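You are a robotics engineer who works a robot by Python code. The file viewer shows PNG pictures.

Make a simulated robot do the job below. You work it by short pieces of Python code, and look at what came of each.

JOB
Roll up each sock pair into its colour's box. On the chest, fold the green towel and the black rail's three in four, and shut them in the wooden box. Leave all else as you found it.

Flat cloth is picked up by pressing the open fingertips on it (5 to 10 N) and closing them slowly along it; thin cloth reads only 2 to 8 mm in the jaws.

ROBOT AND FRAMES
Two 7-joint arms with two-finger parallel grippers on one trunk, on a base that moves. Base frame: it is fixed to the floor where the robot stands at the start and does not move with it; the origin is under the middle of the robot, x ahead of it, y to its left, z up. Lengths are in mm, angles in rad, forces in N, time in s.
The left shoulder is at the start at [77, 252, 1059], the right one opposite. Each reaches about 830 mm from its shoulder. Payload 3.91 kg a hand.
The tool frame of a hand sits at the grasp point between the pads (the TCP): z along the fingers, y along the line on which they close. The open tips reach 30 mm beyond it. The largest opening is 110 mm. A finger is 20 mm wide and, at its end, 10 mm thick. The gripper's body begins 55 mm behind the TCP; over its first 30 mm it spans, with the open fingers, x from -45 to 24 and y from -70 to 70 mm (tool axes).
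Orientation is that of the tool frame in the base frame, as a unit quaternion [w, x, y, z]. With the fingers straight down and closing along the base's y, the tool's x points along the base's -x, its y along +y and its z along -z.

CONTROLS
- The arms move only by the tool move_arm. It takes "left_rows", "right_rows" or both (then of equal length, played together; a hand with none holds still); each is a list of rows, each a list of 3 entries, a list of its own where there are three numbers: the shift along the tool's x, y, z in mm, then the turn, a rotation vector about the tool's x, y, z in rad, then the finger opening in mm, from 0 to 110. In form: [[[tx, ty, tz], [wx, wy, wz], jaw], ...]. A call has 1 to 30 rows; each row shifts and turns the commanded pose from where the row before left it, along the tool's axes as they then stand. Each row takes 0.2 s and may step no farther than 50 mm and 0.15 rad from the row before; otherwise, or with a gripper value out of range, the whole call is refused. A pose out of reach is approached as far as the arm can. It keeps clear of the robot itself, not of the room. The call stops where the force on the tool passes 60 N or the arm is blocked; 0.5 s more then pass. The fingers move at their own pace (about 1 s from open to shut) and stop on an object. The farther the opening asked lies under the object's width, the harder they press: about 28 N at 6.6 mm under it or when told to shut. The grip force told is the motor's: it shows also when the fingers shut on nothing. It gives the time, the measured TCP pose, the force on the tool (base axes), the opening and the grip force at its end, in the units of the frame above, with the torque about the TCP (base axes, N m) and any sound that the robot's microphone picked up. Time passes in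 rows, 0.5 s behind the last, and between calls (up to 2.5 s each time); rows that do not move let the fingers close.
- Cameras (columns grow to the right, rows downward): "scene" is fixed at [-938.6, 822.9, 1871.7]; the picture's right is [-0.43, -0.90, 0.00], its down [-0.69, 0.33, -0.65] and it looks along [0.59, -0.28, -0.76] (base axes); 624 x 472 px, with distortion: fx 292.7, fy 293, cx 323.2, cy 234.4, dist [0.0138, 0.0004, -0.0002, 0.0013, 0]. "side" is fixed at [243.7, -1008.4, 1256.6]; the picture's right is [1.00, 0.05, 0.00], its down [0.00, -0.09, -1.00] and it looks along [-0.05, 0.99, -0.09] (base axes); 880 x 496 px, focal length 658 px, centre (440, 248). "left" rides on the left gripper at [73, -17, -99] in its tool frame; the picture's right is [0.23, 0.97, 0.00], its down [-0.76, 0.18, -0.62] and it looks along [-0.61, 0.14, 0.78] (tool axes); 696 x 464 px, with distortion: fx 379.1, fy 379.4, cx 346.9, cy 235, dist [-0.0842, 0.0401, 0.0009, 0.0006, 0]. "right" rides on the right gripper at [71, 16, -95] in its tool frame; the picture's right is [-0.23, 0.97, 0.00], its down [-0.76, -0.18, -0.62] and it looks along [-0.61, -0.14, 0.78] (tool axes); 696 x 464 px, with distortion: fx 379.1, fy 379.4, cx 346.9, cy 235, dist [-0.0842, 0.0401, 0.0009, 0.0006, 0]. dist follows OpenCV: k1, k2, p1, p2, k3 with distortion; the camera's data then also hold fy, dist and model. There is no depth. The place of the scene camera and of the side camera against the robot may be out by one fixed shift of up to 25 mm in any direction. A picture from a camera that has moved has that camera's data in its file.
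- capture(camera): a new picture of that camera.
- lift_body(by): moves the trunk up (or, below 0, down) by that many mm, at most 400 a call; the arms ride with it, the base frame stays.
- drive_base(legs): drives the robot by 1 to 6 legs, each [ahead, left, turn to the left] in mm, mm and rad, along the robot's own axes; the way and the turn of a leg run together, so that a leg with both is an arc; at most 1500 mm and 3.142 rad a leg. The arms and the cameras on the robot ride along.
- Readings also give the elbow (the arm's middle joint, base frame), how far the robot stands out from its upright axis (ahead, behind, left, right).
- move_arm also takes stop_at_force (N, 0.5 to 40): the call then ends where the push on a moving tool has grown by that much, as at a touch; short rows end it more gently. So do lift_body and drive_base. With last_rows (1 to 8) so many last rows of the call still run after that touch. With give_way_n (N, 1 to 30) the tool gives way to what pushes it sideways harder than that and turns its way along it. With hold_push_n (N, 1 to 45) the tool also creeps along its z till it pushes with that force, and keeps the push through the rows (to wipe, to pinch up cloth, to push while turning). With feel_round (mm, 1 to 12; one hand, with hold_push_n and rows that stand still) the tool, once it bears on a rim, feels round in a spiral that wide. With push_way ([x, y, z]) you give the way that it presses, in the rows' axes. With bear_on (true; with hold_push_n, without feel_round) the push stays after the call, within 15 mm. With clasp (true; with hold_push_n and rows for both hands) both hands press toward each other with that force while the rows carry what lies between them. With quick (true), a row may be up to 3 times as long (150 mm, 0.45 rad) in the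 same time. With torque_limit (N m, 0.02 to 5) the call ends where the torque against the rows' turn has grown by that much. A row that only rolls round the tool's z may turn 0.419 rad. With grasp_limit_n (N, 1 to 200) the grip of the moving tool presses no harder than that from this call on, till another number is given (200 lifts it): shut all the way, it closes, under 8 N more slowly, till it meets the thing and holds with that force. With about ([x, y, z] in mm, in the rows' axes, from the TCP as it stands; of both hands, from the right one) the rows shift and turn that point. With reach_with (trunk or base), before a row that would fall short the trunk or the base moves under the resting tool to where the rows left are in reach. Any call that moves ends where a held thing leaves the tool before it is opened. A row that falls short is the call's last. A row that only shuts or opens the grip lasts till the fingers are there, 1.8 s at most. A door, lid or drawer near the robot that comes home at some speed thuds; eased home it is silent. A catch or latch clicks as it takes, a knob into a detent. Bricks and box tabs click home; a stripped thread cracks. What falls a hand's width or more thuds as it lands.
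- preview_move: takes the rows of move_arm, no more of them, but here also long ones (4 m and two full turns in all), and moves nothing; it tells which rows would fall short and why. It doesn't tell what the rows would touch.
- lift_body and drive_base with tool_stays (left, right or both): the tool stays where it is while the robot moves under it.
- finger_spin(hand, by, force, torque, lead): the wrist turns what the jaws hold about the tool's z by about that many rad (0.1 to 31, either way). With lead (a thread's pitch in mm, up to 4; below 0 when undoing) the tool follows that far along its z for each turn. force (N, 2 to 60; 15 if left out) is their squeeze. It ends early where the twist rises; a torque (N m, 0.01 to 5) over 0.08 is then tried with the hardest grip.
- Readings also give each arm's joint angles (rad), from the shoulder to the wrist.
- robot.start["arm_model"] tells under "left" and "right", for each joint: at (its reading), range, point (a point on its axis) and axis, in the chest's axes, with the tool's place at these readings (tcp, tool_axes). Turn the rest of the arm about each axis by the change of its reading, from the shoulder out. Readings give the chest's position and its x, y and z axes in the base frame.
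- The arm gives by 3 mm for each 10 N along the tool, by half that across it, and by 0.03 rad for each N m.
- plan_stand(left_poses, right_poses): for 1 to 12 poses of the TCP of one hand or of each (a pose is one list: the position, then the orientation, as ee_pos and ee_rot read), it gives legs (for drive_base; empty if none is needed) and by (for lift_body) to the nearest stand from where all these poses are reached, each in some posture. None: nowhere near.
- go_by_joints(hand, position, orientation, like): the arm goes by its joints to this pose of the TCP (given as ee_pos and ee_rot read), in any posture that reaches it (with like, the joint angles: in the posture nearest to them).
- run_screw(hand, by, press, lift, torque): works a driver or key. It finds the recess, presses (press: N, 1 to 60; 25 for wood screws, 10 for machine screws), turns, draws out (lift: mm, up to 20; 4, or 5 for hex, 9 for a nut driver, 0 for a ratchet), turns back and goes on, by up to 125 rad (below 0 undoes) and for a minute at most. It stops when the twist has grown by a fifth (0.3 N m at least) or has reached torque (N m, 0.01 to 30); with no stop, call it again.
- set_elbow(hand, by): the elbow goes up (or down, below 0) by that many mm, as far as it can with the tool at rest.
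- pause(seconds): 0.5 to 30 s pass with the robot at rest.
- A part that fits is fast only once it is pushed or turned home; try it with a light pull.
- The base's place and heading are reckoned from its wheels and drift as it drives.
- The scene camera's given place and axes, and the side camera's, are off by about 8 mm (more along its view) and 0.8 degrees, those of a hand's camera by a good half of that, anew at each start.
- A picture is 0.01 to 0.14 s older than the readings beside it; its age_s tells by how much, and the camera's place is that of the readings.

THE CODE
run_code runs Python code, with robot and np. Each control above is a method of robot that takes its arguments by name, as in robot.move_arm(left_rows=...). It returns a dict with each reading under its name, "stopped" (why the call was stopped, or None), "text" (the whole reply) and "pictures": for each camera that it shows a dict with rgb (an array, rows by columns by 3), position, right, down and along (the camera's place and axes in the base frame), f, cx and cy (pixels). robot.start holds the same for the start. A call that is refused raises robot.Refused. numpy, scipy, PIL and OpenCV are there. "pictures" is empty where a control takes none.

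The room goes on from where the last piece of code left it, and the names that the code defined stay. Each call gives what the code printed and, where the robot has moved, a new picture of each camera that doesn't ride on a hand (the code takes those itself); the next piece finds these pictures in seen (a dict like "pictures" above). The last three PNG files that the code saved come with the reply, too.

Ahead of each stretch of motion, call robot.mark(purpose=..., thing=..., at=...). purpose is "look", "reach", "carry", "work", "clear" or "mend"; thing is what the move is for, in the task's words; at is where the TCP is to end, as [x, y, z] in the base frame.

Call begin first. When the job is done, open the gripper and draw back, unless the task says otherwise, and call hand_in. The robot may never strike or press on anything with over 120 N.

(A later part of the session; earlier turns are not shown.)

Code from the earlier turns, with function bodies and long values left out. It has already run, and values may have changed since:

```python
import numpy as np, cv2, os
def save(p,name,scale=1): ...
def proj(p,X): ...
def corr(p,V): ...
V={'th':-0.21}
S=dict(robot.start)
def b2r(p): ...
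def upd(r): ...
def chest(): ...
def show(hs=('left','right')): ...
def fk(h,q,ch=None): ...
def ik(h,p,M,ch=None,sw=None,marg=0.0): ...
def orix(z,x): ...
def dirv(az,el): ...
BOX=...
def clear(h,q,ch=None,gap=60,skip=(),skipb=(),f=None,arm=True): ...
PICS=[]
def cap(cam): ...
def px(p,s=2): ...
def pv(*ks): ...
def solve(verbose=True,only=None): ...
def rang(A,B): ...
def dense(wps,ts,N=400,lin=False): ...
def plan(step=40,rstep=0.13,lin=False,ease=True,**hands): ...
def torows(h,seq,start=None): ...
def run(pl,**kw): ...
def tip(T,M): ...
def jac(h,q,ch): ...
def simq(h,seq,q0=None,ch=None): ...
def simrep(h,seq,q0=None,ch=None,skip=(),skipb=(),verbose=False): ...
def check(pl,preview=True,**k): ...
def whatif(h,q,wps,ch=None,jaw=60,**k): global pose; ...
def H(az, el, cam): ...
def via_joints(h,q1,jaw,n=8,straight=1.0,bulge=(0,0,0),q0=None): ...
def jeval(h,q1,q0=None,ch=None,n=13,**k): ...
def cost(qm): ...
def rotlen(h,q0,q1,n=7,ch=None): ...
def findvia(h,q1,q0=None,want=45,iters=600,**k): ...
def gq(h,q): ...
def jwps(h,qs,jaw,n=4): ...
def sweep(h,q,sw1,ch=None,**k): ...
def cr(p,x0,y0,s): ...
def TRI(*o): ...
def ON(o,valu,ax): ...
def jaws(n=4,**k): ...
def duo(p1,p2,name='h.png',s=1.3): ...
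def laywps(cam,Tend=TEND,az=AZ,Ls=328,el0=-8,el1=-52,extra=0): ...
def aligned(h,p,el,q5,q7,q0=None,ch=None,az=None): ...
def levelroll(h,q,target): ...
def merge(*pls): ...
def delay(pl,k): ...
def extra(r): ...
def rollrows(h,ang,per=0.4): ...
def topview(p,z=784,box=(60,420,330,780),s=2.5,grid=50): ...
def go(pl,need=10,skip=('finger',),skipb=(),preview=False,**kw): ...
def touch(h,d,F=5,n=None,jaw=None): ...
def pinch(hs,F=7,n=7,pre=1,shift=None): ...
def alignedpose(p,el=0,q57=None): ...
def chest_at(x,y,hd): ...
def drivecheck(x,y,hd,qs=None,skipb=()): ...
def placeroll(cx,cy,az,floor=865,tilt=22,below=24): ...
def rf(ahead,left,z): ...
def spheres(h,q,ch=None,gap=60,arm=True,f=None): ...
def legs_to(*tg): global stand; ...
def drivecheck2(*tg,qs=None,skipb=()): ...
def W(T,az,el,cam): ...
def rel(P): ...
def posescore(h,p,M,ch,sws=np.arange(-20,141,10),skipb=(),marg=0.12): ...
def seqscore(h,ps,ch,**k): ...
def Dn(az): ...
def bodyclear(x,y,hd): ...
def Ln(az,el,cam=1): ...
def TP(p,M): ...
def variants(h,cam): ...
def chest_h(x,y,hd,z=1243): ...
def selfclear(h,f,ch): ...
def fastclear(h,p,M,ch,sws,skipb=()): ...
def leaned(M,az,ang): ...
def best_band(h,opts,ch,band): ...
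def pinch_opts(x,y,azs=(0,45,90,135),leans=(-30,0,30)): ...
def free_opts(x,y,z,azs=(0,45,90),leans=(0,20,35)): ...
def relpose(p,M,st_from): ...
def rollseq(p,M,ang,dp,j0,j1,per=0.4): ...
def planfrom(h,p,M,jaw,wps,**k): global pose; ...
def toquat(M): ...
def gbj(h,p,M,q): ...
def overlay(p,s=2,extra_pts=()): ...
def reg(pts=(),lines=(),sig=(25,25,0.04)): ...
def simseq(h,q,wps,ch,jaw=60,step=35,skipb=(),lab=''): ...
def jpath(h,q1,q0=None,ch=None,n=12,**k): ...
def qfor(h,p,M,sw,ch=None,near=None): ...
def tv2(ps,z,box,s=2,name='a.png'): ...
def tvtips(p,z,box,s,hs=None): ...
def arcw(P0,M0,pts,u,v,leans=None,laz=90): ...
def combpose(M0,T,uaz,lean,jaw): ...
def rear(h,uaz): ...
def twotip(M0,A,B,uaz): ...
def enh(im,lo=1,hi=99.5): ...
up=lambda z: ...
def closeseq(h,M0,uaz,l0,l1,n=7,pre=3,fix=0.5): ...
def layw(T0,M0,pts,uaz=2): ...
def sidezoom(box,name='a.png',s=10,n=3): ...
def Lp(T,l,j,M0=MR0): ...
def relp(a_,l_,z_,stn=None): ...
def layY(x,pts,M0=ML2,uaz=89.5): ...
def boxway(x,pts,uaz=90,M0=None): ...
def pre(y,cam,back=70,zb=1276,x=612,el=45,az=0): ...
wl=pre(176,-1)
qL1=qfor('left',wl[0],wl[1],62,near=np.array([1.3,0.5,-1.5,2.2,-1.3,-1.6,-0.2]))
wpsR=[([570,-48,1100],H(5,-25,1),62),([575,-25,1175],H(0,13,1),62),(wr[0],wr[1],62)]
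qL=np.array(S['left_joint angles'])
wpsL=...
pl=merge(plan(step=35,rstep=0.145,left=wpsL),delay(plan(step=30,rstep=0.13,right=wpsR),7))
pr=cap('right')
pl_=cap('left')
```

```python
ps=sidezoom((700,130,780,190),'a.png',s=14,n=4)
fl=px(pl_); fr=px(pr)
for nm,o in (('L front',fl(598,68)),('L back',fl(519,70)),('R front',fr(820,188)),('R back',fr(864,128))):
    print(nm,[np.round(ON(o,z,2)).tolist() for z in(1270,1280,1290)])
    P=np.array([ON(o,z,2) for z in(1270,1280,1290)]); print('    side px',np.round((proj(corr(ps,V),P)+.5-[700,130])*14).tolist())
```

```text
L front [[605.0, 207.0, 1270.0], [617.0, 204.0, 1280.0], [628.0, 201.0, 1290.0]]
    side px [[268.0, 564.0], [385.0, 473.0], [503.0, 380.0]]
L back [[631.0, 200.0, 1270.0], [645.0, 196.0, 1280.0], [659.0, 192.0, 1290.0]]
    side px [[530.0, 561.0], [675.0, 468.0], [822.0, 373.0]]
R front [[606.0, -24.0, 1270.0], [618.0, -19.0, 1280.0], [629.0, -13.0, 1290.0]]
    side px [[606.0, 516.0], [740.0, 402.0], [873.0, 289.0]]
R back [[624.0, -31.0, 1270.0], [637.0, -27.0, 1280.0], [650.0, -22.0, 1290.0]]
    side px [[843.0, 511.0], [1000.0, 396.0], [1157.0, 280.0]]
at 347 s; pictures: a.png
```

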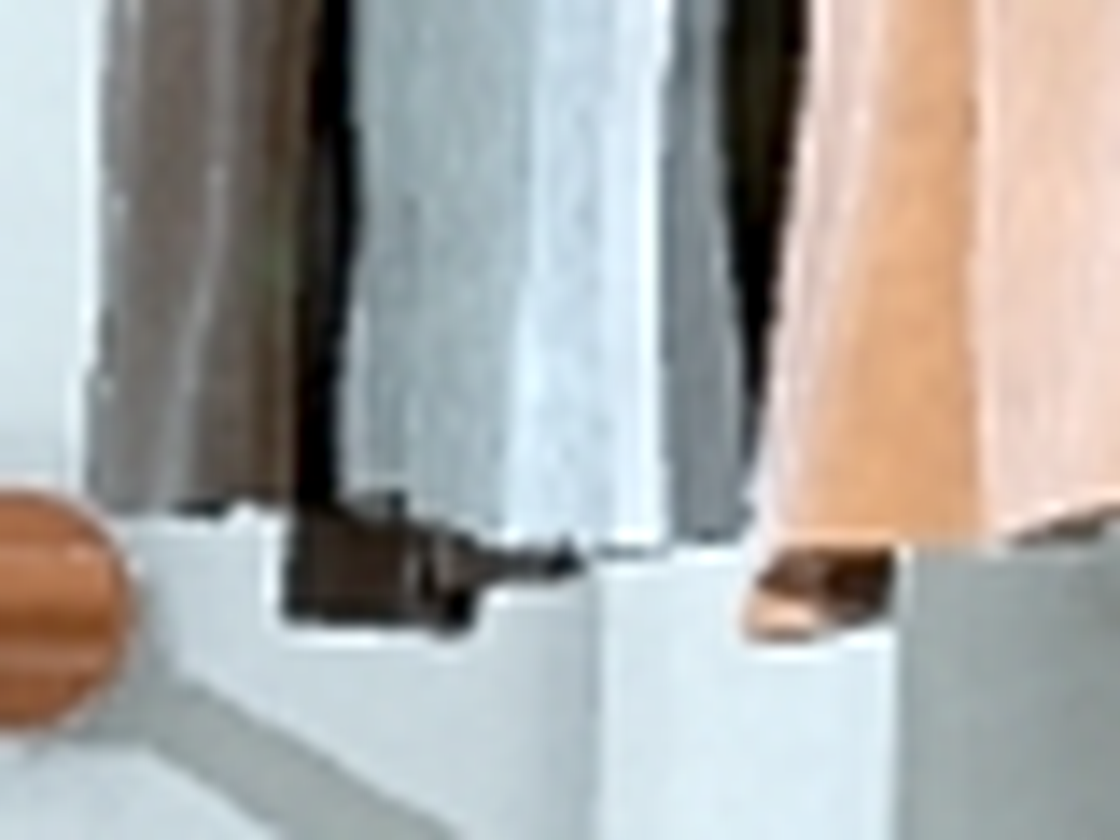

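```python
import inspect
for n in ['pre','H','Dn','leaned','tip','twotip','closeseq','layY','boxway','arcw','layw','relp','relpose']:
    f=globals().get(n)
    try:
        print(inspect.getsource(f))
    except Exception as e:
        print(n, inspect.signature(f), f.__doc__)
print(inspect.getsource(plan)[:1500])
print(BOX)
show()
```

```text
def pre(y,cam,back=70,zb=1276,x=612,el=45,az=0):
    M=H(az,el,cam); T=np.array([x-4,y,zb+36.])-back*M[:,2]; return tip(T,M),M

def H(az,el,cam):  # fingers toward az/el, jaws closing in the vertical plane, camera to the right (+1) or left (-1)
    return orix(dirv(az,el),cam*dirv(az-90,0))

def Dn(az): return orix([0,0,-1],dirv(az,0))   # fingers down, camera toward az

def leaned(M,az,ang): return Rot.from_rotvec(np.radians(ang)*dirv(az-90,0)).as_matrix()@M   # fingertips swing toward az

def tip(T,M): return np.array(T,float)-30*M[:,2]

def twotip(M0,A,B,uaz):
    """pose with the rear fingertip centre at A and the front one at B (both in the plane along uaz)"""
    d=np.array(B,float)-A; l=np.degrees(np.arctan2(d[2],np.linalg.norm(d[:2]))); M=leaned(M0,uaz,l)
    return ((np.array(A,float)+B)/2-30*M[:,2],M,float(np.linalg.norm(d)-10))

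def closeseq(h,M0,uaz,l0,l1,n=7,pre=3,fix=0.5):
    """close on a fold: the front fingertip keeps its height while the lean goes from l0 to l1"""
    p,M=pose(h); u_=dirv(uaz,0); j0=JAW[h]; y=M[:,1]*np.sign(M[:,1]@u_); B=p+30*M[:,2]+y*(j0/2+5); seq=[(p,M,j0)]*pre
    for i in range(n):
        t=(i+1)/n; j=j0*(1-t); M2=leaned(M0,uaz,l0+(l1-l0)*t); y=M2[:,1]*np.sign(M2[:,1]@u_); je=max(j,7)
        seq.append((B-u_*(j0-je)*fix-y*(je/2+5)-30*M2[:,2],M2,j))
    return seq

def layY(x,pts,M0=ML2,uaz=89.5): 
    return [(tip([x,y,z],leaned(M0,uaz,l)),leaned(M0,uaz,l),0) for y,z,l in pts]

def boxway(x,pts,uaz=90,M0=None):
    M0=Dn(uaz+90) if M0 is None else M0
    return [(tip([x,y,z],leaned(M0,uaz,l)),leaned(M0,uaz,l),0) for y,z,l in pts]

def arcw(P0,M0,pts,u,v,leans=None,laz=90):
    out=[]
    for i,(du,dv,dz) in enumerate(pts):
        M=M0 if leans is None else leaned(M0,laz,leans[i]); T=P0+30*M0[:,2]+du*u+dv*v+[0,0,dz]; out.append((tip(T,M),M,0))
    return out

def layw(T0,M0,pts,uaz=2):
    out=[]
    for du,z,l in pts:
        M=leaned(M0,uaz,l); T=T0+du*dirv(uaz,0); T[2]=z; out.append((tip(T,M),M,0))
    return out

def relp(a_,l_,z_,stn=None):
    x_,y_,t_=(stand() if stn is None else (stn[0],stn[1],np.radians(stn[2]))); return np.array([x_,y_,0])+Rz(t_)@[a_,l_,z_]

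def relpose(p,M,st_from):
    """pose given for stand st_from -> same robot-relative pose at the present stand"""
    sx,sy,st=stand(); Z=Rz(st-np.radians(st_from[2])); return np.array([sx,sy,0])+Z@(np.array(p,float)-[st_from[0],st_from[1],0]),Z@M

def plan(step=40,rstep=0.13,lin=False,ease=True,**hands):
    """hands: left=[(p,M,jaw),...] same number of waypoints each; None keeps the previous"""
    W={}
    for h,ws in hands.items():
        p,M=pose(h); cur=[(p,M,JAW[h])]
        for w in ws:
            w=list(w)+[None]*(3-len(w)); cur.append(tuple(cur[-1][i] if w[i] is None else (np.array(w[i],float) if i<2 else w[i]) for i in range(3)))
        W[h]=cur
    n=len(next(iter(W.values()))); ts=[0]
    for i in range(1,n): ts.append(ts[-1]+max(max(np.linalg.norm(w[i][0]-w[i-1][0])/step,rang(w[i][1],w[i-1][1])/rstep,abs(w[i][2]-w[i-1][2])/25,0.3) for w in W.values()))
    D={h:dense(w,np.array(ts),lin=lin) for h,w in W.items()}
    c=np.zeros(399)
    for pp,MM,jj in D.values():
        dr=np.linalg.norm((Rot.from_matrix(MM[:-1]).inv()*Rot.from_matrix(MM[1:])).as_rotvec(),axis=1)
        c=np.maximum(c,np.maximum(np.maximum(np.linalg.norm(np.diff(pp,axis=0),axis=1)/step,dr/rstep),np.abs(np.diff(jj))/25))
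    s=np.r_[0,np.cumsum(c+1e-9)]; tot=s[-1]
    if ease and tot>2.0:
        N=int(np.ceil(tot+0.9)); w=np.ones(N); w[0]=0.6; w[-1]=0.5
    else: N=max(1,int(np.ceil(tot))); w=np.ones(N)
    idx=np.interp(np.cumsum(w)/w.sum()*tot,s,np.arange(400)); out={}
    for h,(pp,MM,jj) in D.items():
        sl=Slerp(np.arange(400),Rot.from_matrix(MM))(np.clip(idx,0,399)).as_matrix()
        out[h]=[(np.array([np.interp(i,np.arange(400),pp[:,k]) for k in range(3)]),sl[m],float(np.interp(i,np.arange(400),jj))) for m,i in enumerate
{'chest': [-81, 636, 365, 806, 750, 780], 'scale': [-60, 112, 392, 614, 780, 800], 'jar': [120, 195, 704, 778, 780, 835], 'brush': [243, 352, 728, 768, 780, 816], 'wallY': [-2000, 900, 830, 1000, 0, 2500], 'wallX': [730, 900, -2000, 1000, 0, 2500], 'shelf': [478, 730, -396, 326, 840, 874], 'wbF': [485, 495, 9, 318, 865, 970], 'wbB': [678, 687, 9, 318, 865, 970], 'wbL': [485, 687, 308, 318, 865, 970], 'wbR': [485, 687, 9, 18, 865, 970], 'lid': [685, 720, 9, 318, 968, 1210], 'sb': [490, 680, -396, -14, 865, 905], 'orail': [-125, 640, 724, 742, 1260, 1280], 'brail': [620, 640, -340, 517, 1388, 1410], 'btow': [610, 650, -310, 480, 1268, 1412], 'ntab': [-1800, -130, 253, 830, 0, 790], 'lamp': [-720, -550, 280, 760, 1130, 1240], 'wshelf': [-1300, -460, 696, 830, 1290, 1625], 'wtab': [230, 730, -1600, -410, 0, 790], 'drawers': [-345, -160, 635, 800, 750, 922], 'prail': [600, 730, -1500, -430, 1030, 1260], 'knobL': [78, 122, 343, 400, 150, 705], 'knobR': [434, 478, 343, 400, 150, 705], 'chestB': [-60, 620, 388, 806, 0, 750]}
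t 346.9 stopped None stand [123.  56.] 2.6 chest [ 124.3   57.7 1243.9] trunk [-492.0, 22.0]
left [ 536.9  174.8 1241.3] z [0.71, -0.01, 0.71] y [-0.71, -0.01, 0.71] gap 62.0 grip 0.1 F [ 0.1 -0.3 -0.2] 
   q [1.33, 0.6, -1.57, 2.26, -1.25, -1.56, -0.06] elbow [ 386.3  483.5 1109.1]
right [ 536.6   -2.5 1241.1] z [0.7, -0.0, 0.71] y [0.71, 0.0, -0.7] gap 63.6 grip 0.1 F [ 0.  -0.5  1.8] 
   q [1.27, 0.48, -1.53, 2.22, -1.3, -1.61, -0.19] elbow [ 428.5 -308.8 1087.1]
at 347 s; pictures: none, as the robot has not moved
```

```python
pl_,pr_=cap('left'),cap('right'); duo(pl_,pr_,'h.png',1.3)
ps=cap('side'); save(ps['rgb'],'s.png',1.6)
pc=cap('scene'); save(pc['rgb'],'c.png',2)
```

```text
at 347 s; pictures: h.png, s.png, c.png
```

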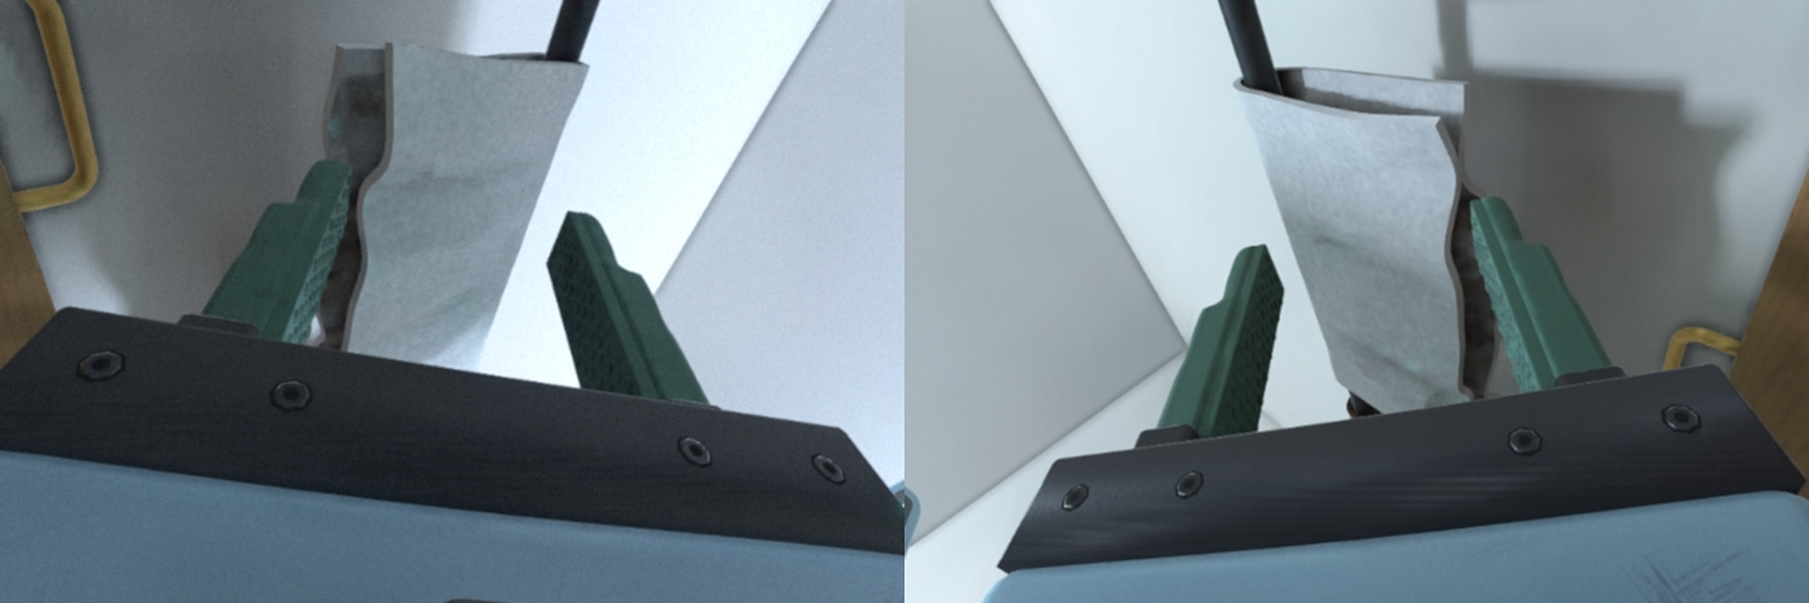

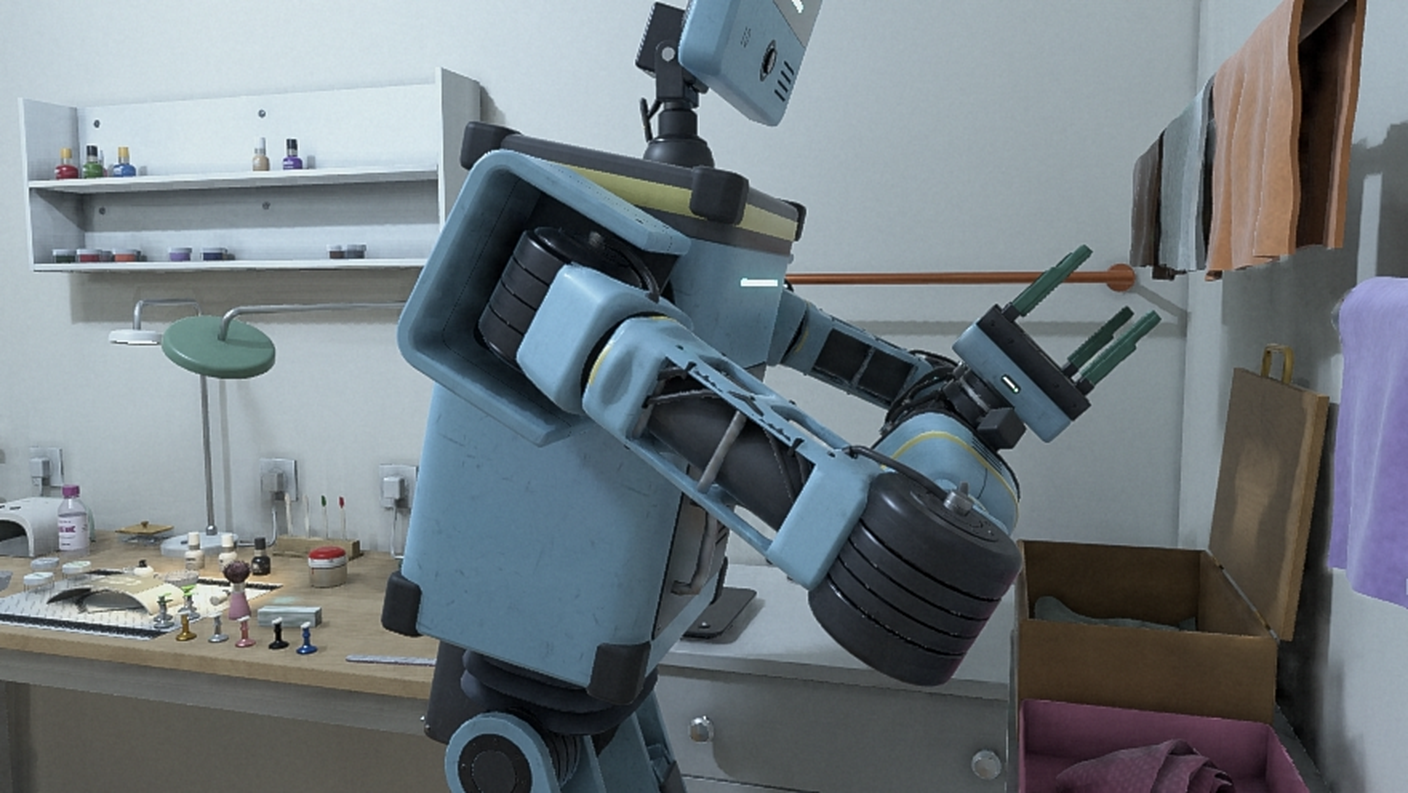

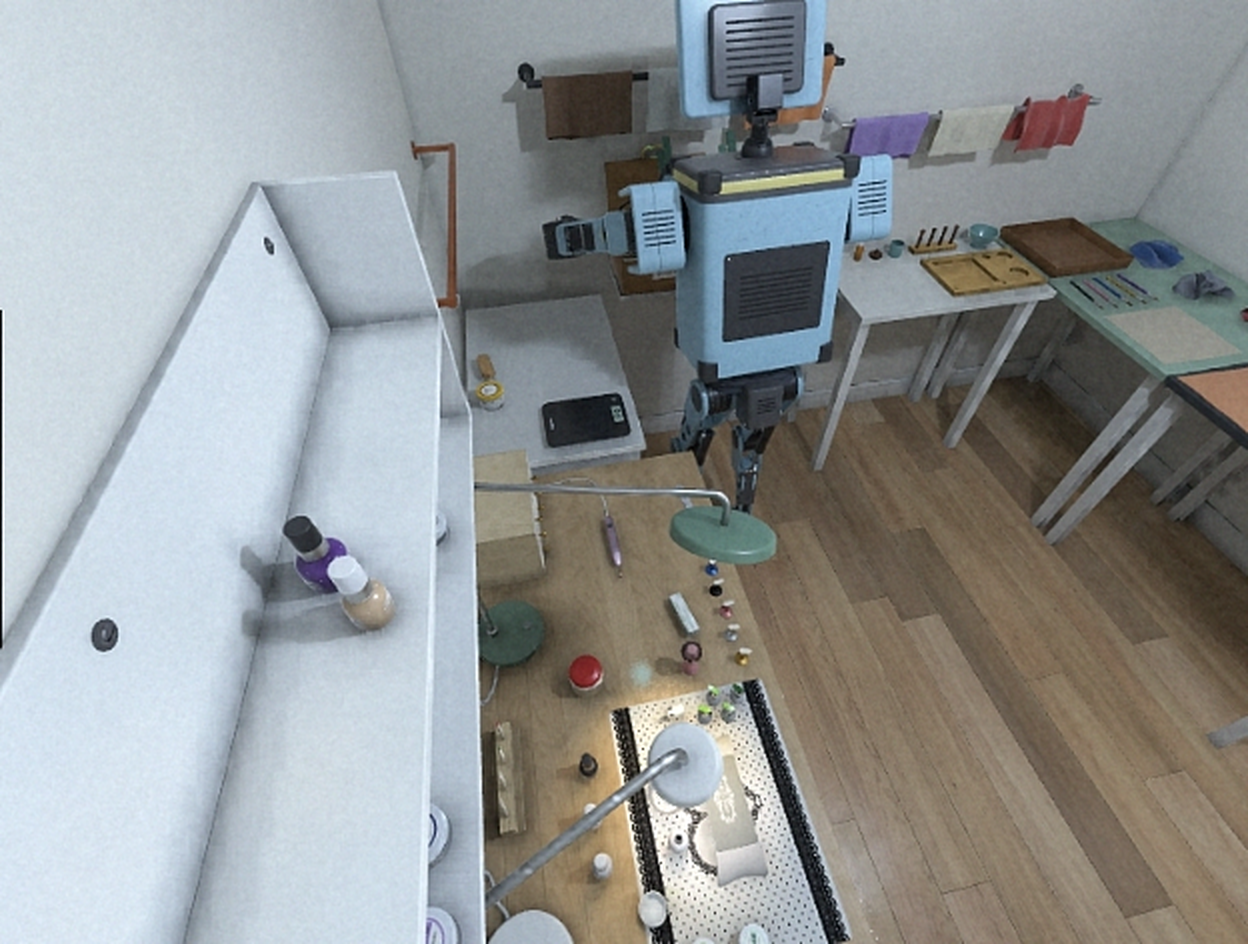

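```python
a=enh(pl_['rgb'][10:290,200:480]); b=enh(pr_['rgb'][40:320,230:510])
save(np.hstack([a,b]),'h.png',3.2)
```

```text
at 347 s; pictures: h.png
```

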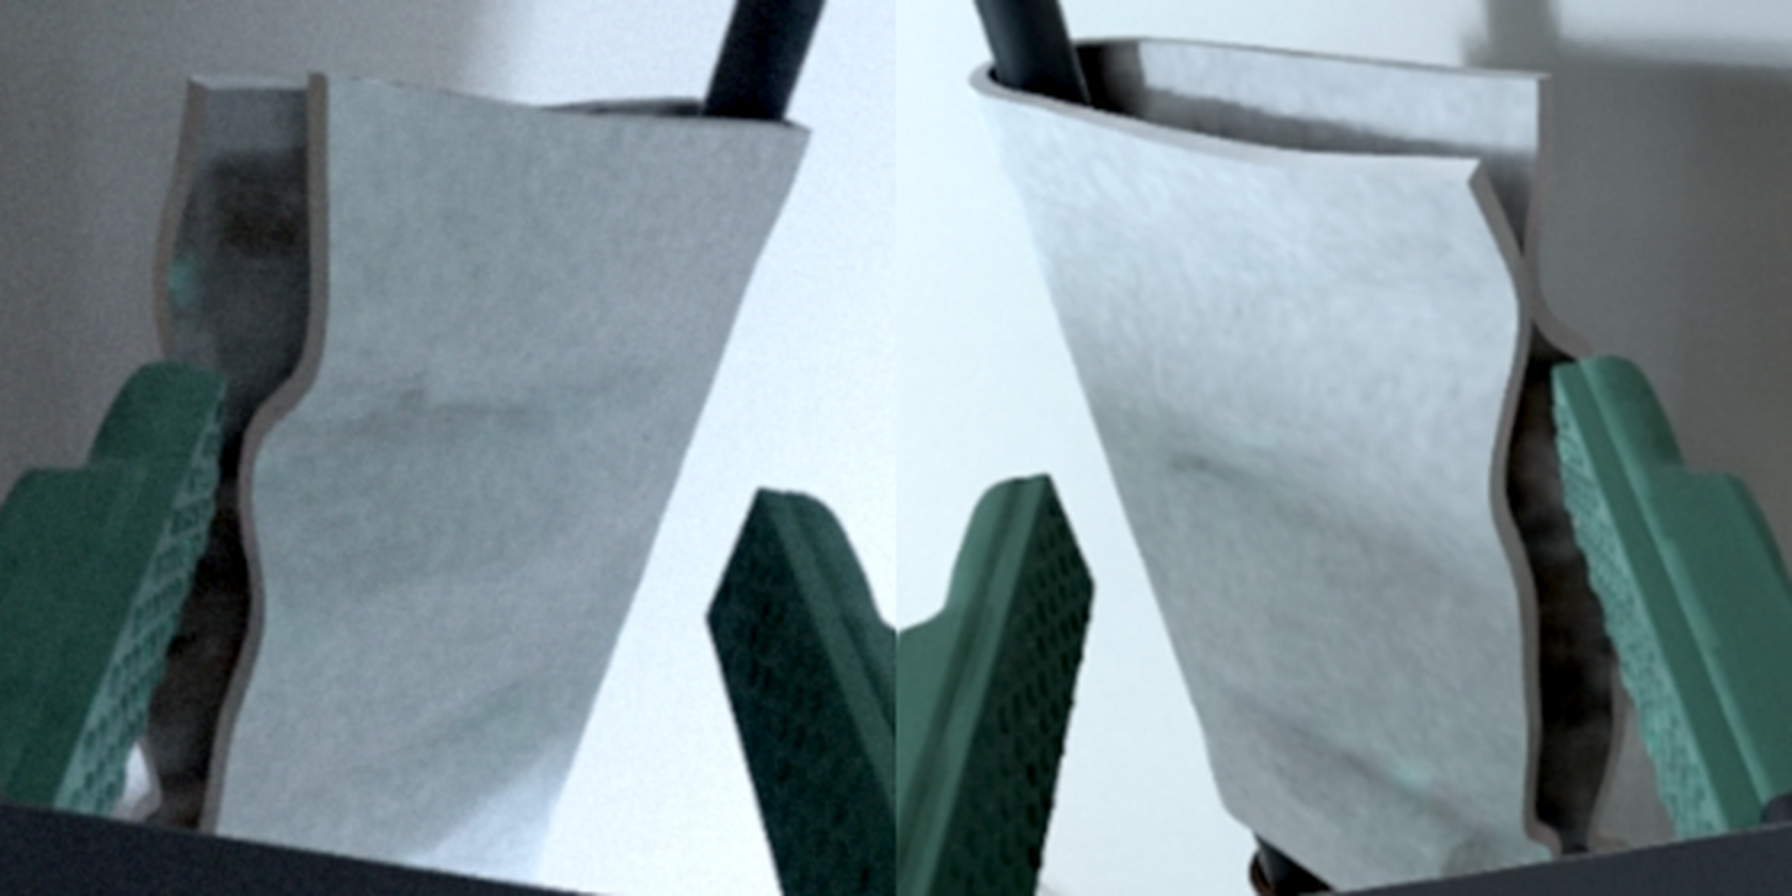

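```python
Lp=lambda x,y:(pl_,200+(x+.5)/3.2-.5,10+(y+.5)/3.2-.5)
Rp=lambda x,y:(pr_,230+(x-896+.5)/3.2-.5,40+(y+.5)/3.2-.5)
np.set_printoptions(precision=0,suppress=True)
print('L front',[ON(Lp(*q_),1277,2)[:2].round().tolist() for q_ in [(318,76),(318,170),(318,260),(312,360),(290,395),(258,430),(246,490),(256,600),(222,740),(210,820)]])
print('L back',[ON(Lp(*q_),1273,2)[:2].round().tolist() for q_ in [(196,80),(180,170),(162,260),(168,350)]])
print('R front',[ON(Rp(*q_),1271,2)[:2].round().tolist() for q_ in [(1474,172),(1500,230),(1524,300),(1510,380),(1497,480),(1527,580),(1533,700),(1530,825),(1555,850)]])
print('R back',[ON(Rp(*q_),1271,2)[:2].round().tolist() for q_ in [(1545,78),(1540,180),(1536,280),(1550,325),(1585,355),(1620,680),(1592,830)]])
print(corr(pl_,V)['position'],corr(pr_,V)['position'])
np.set_printoptions(precision=1,suppress=True)
```

```text
L front [[613.0, 206.0], [610.0, 194.0], [608.0, 182.0], [606.0, 168.0], [609.0, 161.0], [616.0, 152.0], [617.0, 140.0], [610.0, 122.0], [615.0, 87.0], [615.0, 65.0]]
L back [[634.0, 199.0], [636.0, 186.0], [639.0, 171.0], [635.0, 157.0]]
R front [[608.0, -24.0], [612.0, -13.0], [615.0, -0.0], [609.0, 11.0], [603.0, 26.0], [606.0, 50.0], [603.0, 77.0], [597.0, 107.0], [604.0, 121.0]]
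R back [[626.0, -30.0], [622.0, -17.0], [618.0, -2.0], [621.0, 7.0], [629.0, 17.0], [631.0, 93.0], [616.0, 127.0]]
[ 480.  241. 1160.] [ 478.  -85. 1156.]
at 347 s; pictures: none, as the robot has not moved
```

```python
print(S['stands out'])
CAM={'left':-1,'right':1}
def lowtip(h,X,Y,Zz,jaw,el=45,az=0):
    M=H(az,el,CAM[h]); n=dirv(az,el+90); return (np.array([X,Y,Zz],float)-30*M[:,2]+n*jaw/2,M,jaw)
def hw(h,T,az,el,jaw=0):
    M=H(az,el,CAM[h]); return (tip(T,M),M,jaw)
fL,zL,yL=608,1277,183; fR,zR=605,1271
wL=[lowtip('left',fL+2,yL,zL-11,48),lowtip('left',fL+12,yL,zL-1,44),lowtip('left',fL+16,yL,zL+10,44),lowtip('left',fL+17,yL,zL+20,44)]
wR=[lowtip('right',fR+2,30,zR-11,48),lowtip('right',fR+12,30,zR-1,44),lowtip('right',fR+16,26,zR+11,44),lowtip('right',fR+17,6,zR+21,44)]
ch=chest(); Q={}
for h,w in (('left',wL),('right',wR)):
    Q[h]=simseq(h,S[h+'_joint angles'],w,ch,62,step=15,skipb=('btow',),lab='grip')
for h,y in (('left',183),('right',6)):
    Q[h]=simseq(h,Q[h],[hw(h,[580,y,1330],0,25),hw(h,[548,y,1335],0,0)],ch,0,skipb=('btow',),lab='pull')
QP=dict(Q)
A_st=(118,86,42); chA=chest_at(*A_st)
def slay(E,daz,half,pts):
    d=dirv(daz,0); n=dirv(daz+90,0)
    return {h:[hw(h,np.r_[(np.array([*E,0.])+d*a+n*sg*half)[:2],z],daz,el) for a,z,el in pts] for h,sg in (('left',1),('right',-1))}
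for E,daz in (((380,478),42),((400,478),42),((380,470),30),((380,490),55)):
    print(E,daz)
    W1=slay(E,daz,88,[(-45,1130,-28),(-55,1045,-35),(20,1000,-40),(110,940,-45),(195,875,-48)])
    W2=slay(E,daz,88,[(140,870,-50),(80,840,-50),(28,799,-50)])
    for h in Q:
        q=simseq(h,QP[h],W1[h],chA,0,lab='s1'); q=simseq(h,q,W2[h],chA,0,lab='s2')
```

```text
[470.0, 280.0, 480.0, 440.0]
    grip left 7 clear ((91, 'body', 'lid'), 6) self 110 short [] jm 0.27 minq4 2.16 sw [78, 79, 79] [1.4, 0.6, -1.5, 2.2, -1.1, -1.5, 0.0]
    grip right 8 clear ((94, 'body', 'lid'), 6) self 84 short [] jm 0.32 minq4 2.05 sw [72, 72, 73] [1.4, 0.5, -1.4, 2.1, -1.1, -1.5, -0.2]
    pull left 7 clear ((107, 'body', 'lid'), 0) self 27 short [5, 6] jm 0.0 minq4 2.24 sw [78, 74, 81] [1.8, 0.5, -1.2, 2.5, 0.3, -2.0, -0.2]
    pull right 7 clear ((103, 'upper', 'wbF'), 6) self 17 short [] jm 0.01 minq4 2.18 sw [72, 65, 34] [1.2, -0.1, -0.8, 2.4, -0.6, -2.0, -1.2]
(380, 478) 42
    s1 left 19 clear ((53, 'upper', 'orail'), 2) self 33 short [0, 1, 2, 3, 4, 5, 6, 7, 8, 9] jm 0.0 minq4 1.41 sw [80, 77, 78] [1.3, 0.6, -1.4, 1.4, 0.5, -1.0, -0.5]
    s2 left 7 clear ((44, 'body', 'chest'), 6) self 110 short [] jm 0.63 minq4 1.5 sw [78, 79, 79] [1.0, 0.8, -1.4, 1.9, 0.2, -1.1, -0.2]
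    s1 right 19 clear ((6, 'fore', 'wbF'), 18) self -14 short [] jm 0.0 minq4 0.97 sw [32, 13, 16] [1.0, -0.2, -0.6, 1.0, -0.2, -1.1, -0.8]
    s2 right 7 clear ((2, 'cam', 'wbL'), 4) self -1 short [] jm 0.17 minq4 1.08 sw [15, 12, 9] [0.5, -0.1, -0.8, 1.5, -0.4, -1.3, -0.7]
(400, 478) 42
    s1 left 19 clear ((55, 'upper', 'orail'), 2) self 33 short [0, 1, 2, 3, 4, 5, 6, 7, 8] jm 0.0 minq4 1.33 sw [80, 77, 78] [1.3, 0.5, -1.4, 1.3, 0.5, -1.0, -0.5]
    s2 left 7 clear ((44, 'body', 'chest'), 6) self 104 short [] jm 0.68 minq4 1.42 sw [78, 79, 79] [1.0, 0.7, -1.5, 1.8, 0.2, -1.1, -0.2]
    s1 right 19 clear ((2, 'fore', 'wbF'), 18) self -4 short [] jm 0.0 minq4 0.92 sw [33, 16, 18] [1.0, -0.2, -0.6, 0.9, -0.2, -1.1, -0.9]
    s2 right 7 clear ((-12, 'cam', 'wbF'), 4) self 5 short [] jm 0.2 minq4 1.04 sw [17, 14, 12] [0.5, -0.1, -0.8, 1.5, -0.3, -1.3, -0.7]
(380, 470) 30
    s1 left 19 clear ((48, 'upper', 'orail'), 2) self 35 short [0, 1, 2, 3, 4, 5, 6, 7, 8, 9] jm 0.0 minq4 1.34 sw [80, 81, 77] [1.3, 0.5, -1.4, 1.3, 0.6, -0.9, -0.7]
    s2 left 7 clear ((44, 'body', 'chest'), 6) self 104 short [] jm 0.67 minq4 1.43 sw [77, 79, 80] [1.0, 0.8, -1.4, 1.8, 0.3, -0.9, -0.4]
    s1 right 19 clear ((5, 'fore', 'wbL'), 18) self -37 short [] jm 0.0 minq4 1.17 sw [31, 4, 6] [0.8, -0.3, -0.5, 1.2, -0.4, -1.3, -0.8]
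    s2 right 7 clear ((-5, 'cam', 'wbF'), 2) self -31 short [] jm 0.14 minq4 1.24 sw [5, 1, -3] [0.4, -0.2, -0.7, 1.5, -0.6, -1.4, -0.6]
(380, 490) 55
    s1 left 19 clear ((47, 'upper', 'orail'), 6) self 30 short [0, 1, 2, 3, 4, 5, 6, 7, 8, 9] jm 0.0 minq4 1.48 sw [84, 94, 102] [1.6, 0.6, -1.9, 1.5, 0.6, -1.0, -0.0]
    s2 left 7 clear ((44, 'body', 'chest'), 6) self 116 short [] jm 0.61 minq4 1.56 sw [102, 100, 99] [1.4, 0.7, -2.0, 1.9, 0.3, -1.3, 0.4]
    s1 right 19 clear ((11, 'upper', 'wbF'), 14) self -2 short [] jm 0.02 minq4 0.64 sw [33, 17, 20] [1.1, -0.3, -0.7, 0.6, -0.0, -0.9, -1.0]
    s2 right 7 clear ((-3, 'cam', 'wbF'), 6) self -1 short [] jm 0.12 minq4 0.82 sw [20, 17, 15] [0.6, -0.1, -0.8, 1.5, -0.2, -1.2, -0.9]
at 347 s; pictures: none, as the robot has not moved
```

```python
QG={}
for h,w in (('left',wL),('right',wR)):
    QG[h]=simseq(h,S[h+'_joint angles'],w,ch,62,step=15,skipb=('btow',),lab='grip')
QPs={}
for X,Zz,el in ((590,1290,10),(590,1250,0),(580,1230,-10),(570,1250,15),(600,1260,-15)):
    print(X,Zz,el); QPs[X,Zz,el]={}
    for h,y in (('left',183),('right',6)):
        QPs[X,Zz,el][h]=simseq(h,QG[h],[hw(h,[X,y,Zz],0,el)],ch,0,skipb=('btow',),lab='pull')
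for key in ((590,1250,0),(570,1250,15)):
  for E,daz in (((350,478),42),((350,490),52)):
    print(key,E,daz)
    W1=slay(E,daz,88,[(-5,1150,-15),(-15,1045,-30),(50,1000,-40),(125,940,-45),(195,875,-48)])
    W2=slay(E,daz,88,[(140,870,-50),(80,840,-50),(28,799,-50)])
    for h in Q:
        q=simseq(h,QPs[key][h],W1[h],chA,0,lab='s1'); q=simseq(h,q,W2[h],chA,0,lab='s2')
```

```text
grip left 7 clear ((91, 'body', 'lid'), 6) self 110 short [] jm 0.27 minq4 2.16 sw [78, 79, 79] [1.4, 0.6, -1.5, 2.2, -1.1, -1.5, 0.0]
    grip right 8 clear ((94, 'body', 'lid'), 6) self 84 short [] jm 0.32 minq4 2.05 sw [72, 72, 73] [1.4, 0.5, -1.4, 2.1, -1.1, -1.5, -0.2]
590 1290 10
    pull left 6 clear ((101, 'body', 'lid'), 0) self 82 short [] jm 0.06 minq4 2.21 sw [78, 75, 73] [1.5, 0.6, -1.2, 2.5, -0.3, -1.7, -0.3]
    pull right 6 clear ((104, 'body', 'lid'), 0) self 75 short [] jm 0.14 minq4 2.16 sw [72, 66, 63] [1.4, 0.3, -1.2, 2.4, -0.5, -1.9, -0.6]
590 1250 0
    pull left 7 clear ((101, 'body', 'lid'), 0) self 80 short [] jm 0.05 minq4 2.21 sw [78, 75, 71] [1.5, 0.5, -1.2, 2.5, -0.1, -1.8, -0.3]
    pull right 7 clear ((104, 'body', 'lid'), 0) self 72 short [] jm 0.07 minq4 2.16 sw [72, 66, 59] [1.3, 0.3, -1.1, 2.4, -0.4, -1.9, -0.6]
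580 1230 -10
    pull left 9 clear ((100, 'body', 'lid'), 0) self 69 short [] jm 0.03 minq4 2.21 sw [78, 74, 68] [1.4, 0.5, -1.1, 2.5, 0.1, -1.9, -0.4]
    pull right 9 clear ((91, 'upper', 'sb'), 8) self 53 short [] jm 0.0 minq4 2.15 sw [72, 64, 43] [1.1, 0.1, -0.9, 2.4, -0.4, -2.0, -0.8]
570 1250 15
    pull left 5 clear ((105, 'body', 'lid'), 0) self 80 short [] jm 0.02 minq4 2.22 sw [78, 76, 73] [1.4, 0.6, -1.4, 2.5, -0.6, -1.7, -0.3]
    pull right 5 clear ((108, 'body', 'lid'), 0) self 72 short [] jm 0.11 minq4 2.17 sw [72, 67, 63] [1.3, 0.4, -1.3, 2.4, -0.7, -1.8, -0.5]
600 1260 -15
    pull left 9 clear ((98, 'body', 'brail'), 8) self 83 short [] jm 0.1 minq4 2.21 sw [78, 74, 67] [1.5, 0.5, -1.0, 2.4, 0.3, -1.9, -0.4]
    pull right 9 clear ((90, 'upper', 'sb'), 8) self 26 short [] jm 0.01 minq4 2.16 sw [72, 64, 27] [1.1, -0.1, -0.7, 2.3, -0.4, -2.0, -1.1]
(590, 1250, 0) (350, 478) 42
    s1 left 17 clear ((97, 'upper', 'orail'), 2) self 79 short [0, 1, 2, 3, 4, 5, 6, 7, 8] jm 0.0 minq4 1.53 sw [71, 77, 75] [1.2, 0.6, -1.3, 1.5, 0.5, -1.0, -0.5]
    s2 left 7 clear ((44, 'body', 'chest'), 6) self 118 short [] jm 0.55 minq4 1.6 sw [75, 77, 78] [0.9, 0.8, -1.3, 2.0, 0.1, -1.1, -0.2]
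    s1 right 17 clear ((-17, 'upper', 'wbF'), 9) self 13 short [] jm 0.0 minq4 1.04 sw [59, 35, 35] [1.0, -0.1, -0.9, 1.0, -0.0, -1.2, -0.6]
    s2 right 7 clear ((-9, 'upper', 'wbF'), 2) self 15 short [] jm 0.28 minq4 1.13 sw [34, 32, 29] [0.7, 0.0, -1.1, 1.5, -0.2, -1.4, -0.4]
(590, 1250, 0) (350, 490) 52
    s1 left 17 clear ((102, 'upper', 'orail'), 1) self 73 short [1, 2, 3, 4, 5, 6, 7, 8] jm 0.0 minq4 1.57 sw [71, 72, 73] [1.1, 0.7, -1.2, 1.6, 0.4, -1.1, -0.4]
    s2 left 7 clear ((44, 'body', 'chest'), 6) self 121 short [] jm 0.54 minq4 1.64 sw [73, 74, 74] [0.8, 0.8, -1.3, 2.0, 0.1, -1.3, -0.1]
    s1 right 17 clear ((-17, 'upper', 'wbF'), 8) self 10 short [] jm 0.07 minq4 0.8 sw [59, 47, 47] [1.2, -0.2, -1.1, 0.8, 0.2, -1.0, -0.7]
    s2 right 7 clear ((-30, 'upper', 'wbF'), 5) self 14 short [] jm 0.24 minq4 0.93 sw [46, 44, 42] [0.8, 0.1, -1.3, 1.5, -0.0, -1.3, -0.5]
(570, 1250, 15) (350, 478) 42
    s1 left 17 clear ((94, 'upper', 'orail'), 4) self 85 short [0, 1, 2, 3, 4, 5, 6, 7, 8] jm 0.01 minq4 1.53 sw [73, 79, 78] [1.2, 0.7, -1.3, 1.5, 0.5, -1.0, -0.5]
    s2 left 7 clear ((44, 'body', 'chest'), 6) self 119 short [] jm 0.55 minq4 1.6 sw [78, 79, 80] [0.9, 0.9, -1.4, 2.0, 0.1, -1.1, -0.2]
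    s1 right 17 clear ((-19, 'upper', 'wbF'), 9) self 14 short [] jm 0.0 minq4 1.04 sw [62, 36, 36] [1.1, -0.1, -1.0, 1.0, 0.0, -1.2, -0.6]
    s2 right 7 clear ((-11, 'upper', 'wbF'), 2) self 15 short [] jm 0.28 minq4 1.13 sw [35, 33, 30] [0.7, 0.0, -1.1, 1.5, -0.2, -1.4, -0.4]
(570, 1250, 15) (350, 490) 52
    s1 left 17 clear ((117, 'body', 'chest'), 16) self 84 short [0, 1, 2, 3, 4, 5, 6, 7, 8] jm 0.0 minq4 1.57 sw [73, 71, 72] [1.1, 0.7, -1.2, 1.6, 0.4, -1.1, -0.4]
    s2 left 7 clear ((44, 'body', 'chest'), 6) self 121 short [] jm 0.54 minq4 1.64 sw [72, 73, 73] [0.8, 0.8, -1.3, 2.0, 0.1, -1.3, -0.1]
    s1 right 17 clear ((-25, 'upper', 'wbF'), 8) self 9 short [] jm 0.14 minq4 0.8 sw [62, 44, 44] [1.2, -0.2, -1.1, 0.8, 0.2, -1.0, -0.7]
    s2 right 7 clear ((-26, 'upper', 'wbF'), 4) self 13 short [] jm 0.23 minq4 0.93 sw [44, 42, 40] [0.8, 0.1, -1.2, 1.5, -0.0, -1.3, -0.5]
at 347 s; pictures: none, as the robot has not moved
```

```python
def swr(h,w,ch_,need=15,jm=0.08,skipb=()):
    ok=[]
    for t,q_ in ik(h,w[0],w[1],ch_,sw=np.arange(0,121,10),marg=jm):
        if q_[5]>0 or q_[0]<-0.3: continue
        if clear(h,q_,ch_,gap=w[2],skip=('finger',),skipb=skipb)[0]>=need and selfclear(h,fk(h,q_,ch_),ch_)>=15: ok.append(t)
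    return (min(ok),max(ok)) if ok else None
keyp=[(-15,1045,-30),(100,955,-42),(195,875,-48),(28,799,-50)]
for st_ in ((118,86,42),(60,86,42),(60,86,52),(118,86,55),(10,80,45)):
    c_=chest_at(*st_); print(st_,bodyclear(*st_))
    for E,daz in (((350,478),42),((310,478),42),((350,485),55),((310,485),55),((330,480),68)):
        W=slay(E,daz,88,keyp)
        print('   ',E,daz,'R',[swr('right',w,c_) for w in W['right']],'L',[swr('left',w,c_) for w in W['left']])
```

```text
(118, 86, 42) (52, 'leg', 'knobL')
    (350, 478) 42 R [(100, 120), (60, 120), (60, 120), (90, 120)] L [None, (0, 120), (0, 120), (0, 120)]
    (310, 478) 42 R [None, (60, 120), (50, 120), (30, 110)] L [None, (0, 120), (0, 120), (0, 120)]
    (350, 485) 55 R [(60, 90), (60, 120), (70, 110), (20, 120)] L [None, (0, 120), (0, 120), (0, 120)]
    (310, 485) 55 R [(60, 120), (60, 120), (80, 90), (30, 120)] L [None, (0, 120), (0, 120), (0, 120)]
    (330, 480) 68 R [(60, 80), (60, 120), None, (20, 120)] L [None, (0, 120), (0, 120), (0, 120)]
(60, 86, 42) (55, 'leg', 'knobL')
    (350, 478) 42 R [(30, 120), (30, 120), (30, 120), (20, 120)] L [None, (0, 120), (0, 120), (0, 120)]
    (310, 478) 42 R [(30, 120), (30, 120), (40, 120), (20, 120)] L [None, (0, 120), (0, 120), (0, 120)]
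    (350, 485) 55 R [(20, 120), (30, 120), (70, 110), (20, 120)] L [None, (0, 120), (0, 120), (0, 120)]
    (310, 485) 55 R [(20, 120), (30, 120), (60, 110), (20, 120)] L [None, (0, 120), (0, 120), (0, 120)]
    (330, 480) 68 R [(20, 120), (30, 120), None, (20, 120)] L [(10, 120), (0, 120), (0, 120), (0, 120)]
(60, 86, 52) (70, 'leg', 'knobL')
    (350, 478) 42 R [(20, 120), (10, 120), (10, 120), (10, 120)] L [(10, 120), (10, 120), (10, 120), (10, 120)]
    (310, 478) 42 R [(20, 120), (20, 120), (20, 120), (10, 120)] L [(10, 120), (10, 120), (10, 120), (10, 120)]
    (350, 485) 55 R [(10, 90), (10, 120), (10, 120), (10, 120)] L [(10, 120), (10, 120), (10, 120), (10, 120)]
    (310, 485) 55 R [(10, 120), (20, 120), (20, 120), (10, 120)] L [(10, 120), (10, 120), (10, 120), (10, 120)]
    (330, 480) 68 R [(10, 90), (10, 120), (20, 120), (10, 120)] L [(10, 120), (10, 120), (10, 120), (10, 120)]
(118, 86, 55) (58, 'leg', 'knobL')
    (350, 478) 42 R [(120, 120), (60, 90), (70, 120), (10, 120)] L [(10, 120), (10, 120), (10, 120), (10, 120)]
    (310, 478) 42 R [(120, 120), (60, 100), (70, 120), (20, 120)] L [None, (0, 120), (10, 120), (0, 120)]
    (350, 485) 55 R [(10, 80), (60, 90), (70, 120), (10, 120)] L [None, (10, 120), (10, 120), (10, 120)]
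    (310, 485) 55 R [(20, 120), (60, 90), (60, 120), (10, 120)] L [None, (0, 120), (0, 120), (0, 120)]
    (330, 480) 68 R [(10, 70), (60, 90), (60, 120), (10, 120)] L [None, (10, 120), (0, 120), (0, 120)]
(10, 80, 45) (56, 'leg', 'ntab')
    (350, 478) 42 R [(20, 120), (20, 120), (20, 120), (10, 120)] L [(10, 120), (10, 120), (0, 120), (10, 120)]
    (310, 478) 42 R [(20, 120), (20, 120), (30, 120), (20, 120)] L [(10, 120), (0, 120), (0, 120), (0, 120)]
    (350, 485) 55 R [(10, 120), (20, 120), None, (10, 120)] L [(10, 120), (10, 120), (0, 120), (10, 120)]
    (310, 485) 55 R [(20, 120), (20, 120), (40, 120), (20, 120)] L [(10, 120), (0, 120), (0, 120), (10, 120)]
    (330, 480) 68 R [(10, 120), (20, 120), None, (10, 120)] L [(10, 120), (10, 120), (0, 120), (10, 120)]
at 347 s; pictures: none, as the robot has not moved
```

```python
print([(p['id'],p['cam'],p['stand'],np.round(b2r([*p['S']['robot x, y, heading'][:2],0])[:2]).tolist(),round(np.degrees(p['S']['robot x, y, heading'][2]-V['th']))) for p in PICS if p['cam'] in('side','scene')][::3])
print(robot.start['text'][:1500])
st=robot.start['pictures']
save(st['side']['rgb'],'s.png',1.6); save(st['scene']['rgb'],'c.png',2)
```

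```text
[(4, 'scene', 1, [65.0, 10.0], 92), (16, 'side', 1, [65.0, 9.0], 92), (19, 'scene', 1, [65.0, 10.0], 92), (22, 'side', 1, [65.0, 9.0], 92), (27, 'scene', 1, [65.0, 9.0], 92), (31, 'side', 1, [65.0, 9.0], 92), (41, 'side', 1, [65.0, 9.0], 92), (54, 'side', 1, [65.0, 9.0], 92), (67, 'side', 2, [50.0, -1.0], 42), (82, 'scene', 3, [67.0, 51.0], 91), (100, 'scene', 3, [67.0, 51.0], 91), (131, 'side', 5, [112.0, 85.0], 42), (137, 'side', 5, [112.0, 85.0], 42), (148, 'side', 5, [112.0, 85.0], 42), (151, 'scene', 5, [112.0, 85.0], 42), (155, 'side', 5, [112.0, 85.0], 42), (160, 'side', 5, [112.0, 85.0], 42), (165, 'side', 5, [112.0, 85.0], 42), (170, 'side', 5, [112.0, 85.0], 42), (174, 'side', 5, [112.0, 85.0], 42), (178, 'side', 5, [112.0, 85.0], 42), (182, 'side', 5, [112.0, 85.0], 42), (185, 'side', 5, [112.0, 85.0], 42), (192, 'scene', 6, [123.0, 56.0], 1), (199, 'side', 6, [123.0, 56.0], 1), (202, 'side', 6, [123.0, 56.0], 1)]
time: 0.0
left_ee_pos: [513.1, 248.6, 1234.0]
left_ee_rot: [0.005, 0.003, 1.0, -0.003]
left_wrist_force: [0.0, 0.0, 0.0]
left_ft_torque: [0.0, 0.0, 0.0]
left_finger_gap: 110.0
left_grip_force: 0.1
left_joint angles: [2.965, 0.541, -1.813, 1.168, -0.984, 2.012, -2.473]
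left_elbow: [286.1, 398.9, 1275.0]
right_ee_pos: [410.2, -127.7, 1248.0]
right_ee_rot: [0.004, 0.001, 1.0, 0.001]
right_wrist_force: [0.0, 0.0, 0.0]
right_ft_torque: [0.0, 0.0, 0.0]
right_finger_gap: 110.0
right_grip_force: 0.1
right_joint angles: [2.962, 0.452, -1.527, 1.452, -0.833, 2.005, -1.951]
right_elbow: [289.2, -370.1, 1289.1]
trunk travel left (down, up): [-321.0, 193.0]
robot x, y, heading: [2.1, -0.7, 0.003]
stands out: [570.0, 310.0, 480.0, 440.0]
chest position: [60.5, -0.2, 1069.5]
chest axes: [[0.8437, 0.0, -0.5368], [0.0, 1.0, 0.0], [0.5368, 0.0, 0.8437]]
at 347 s; pictures: s.png, c.png
```

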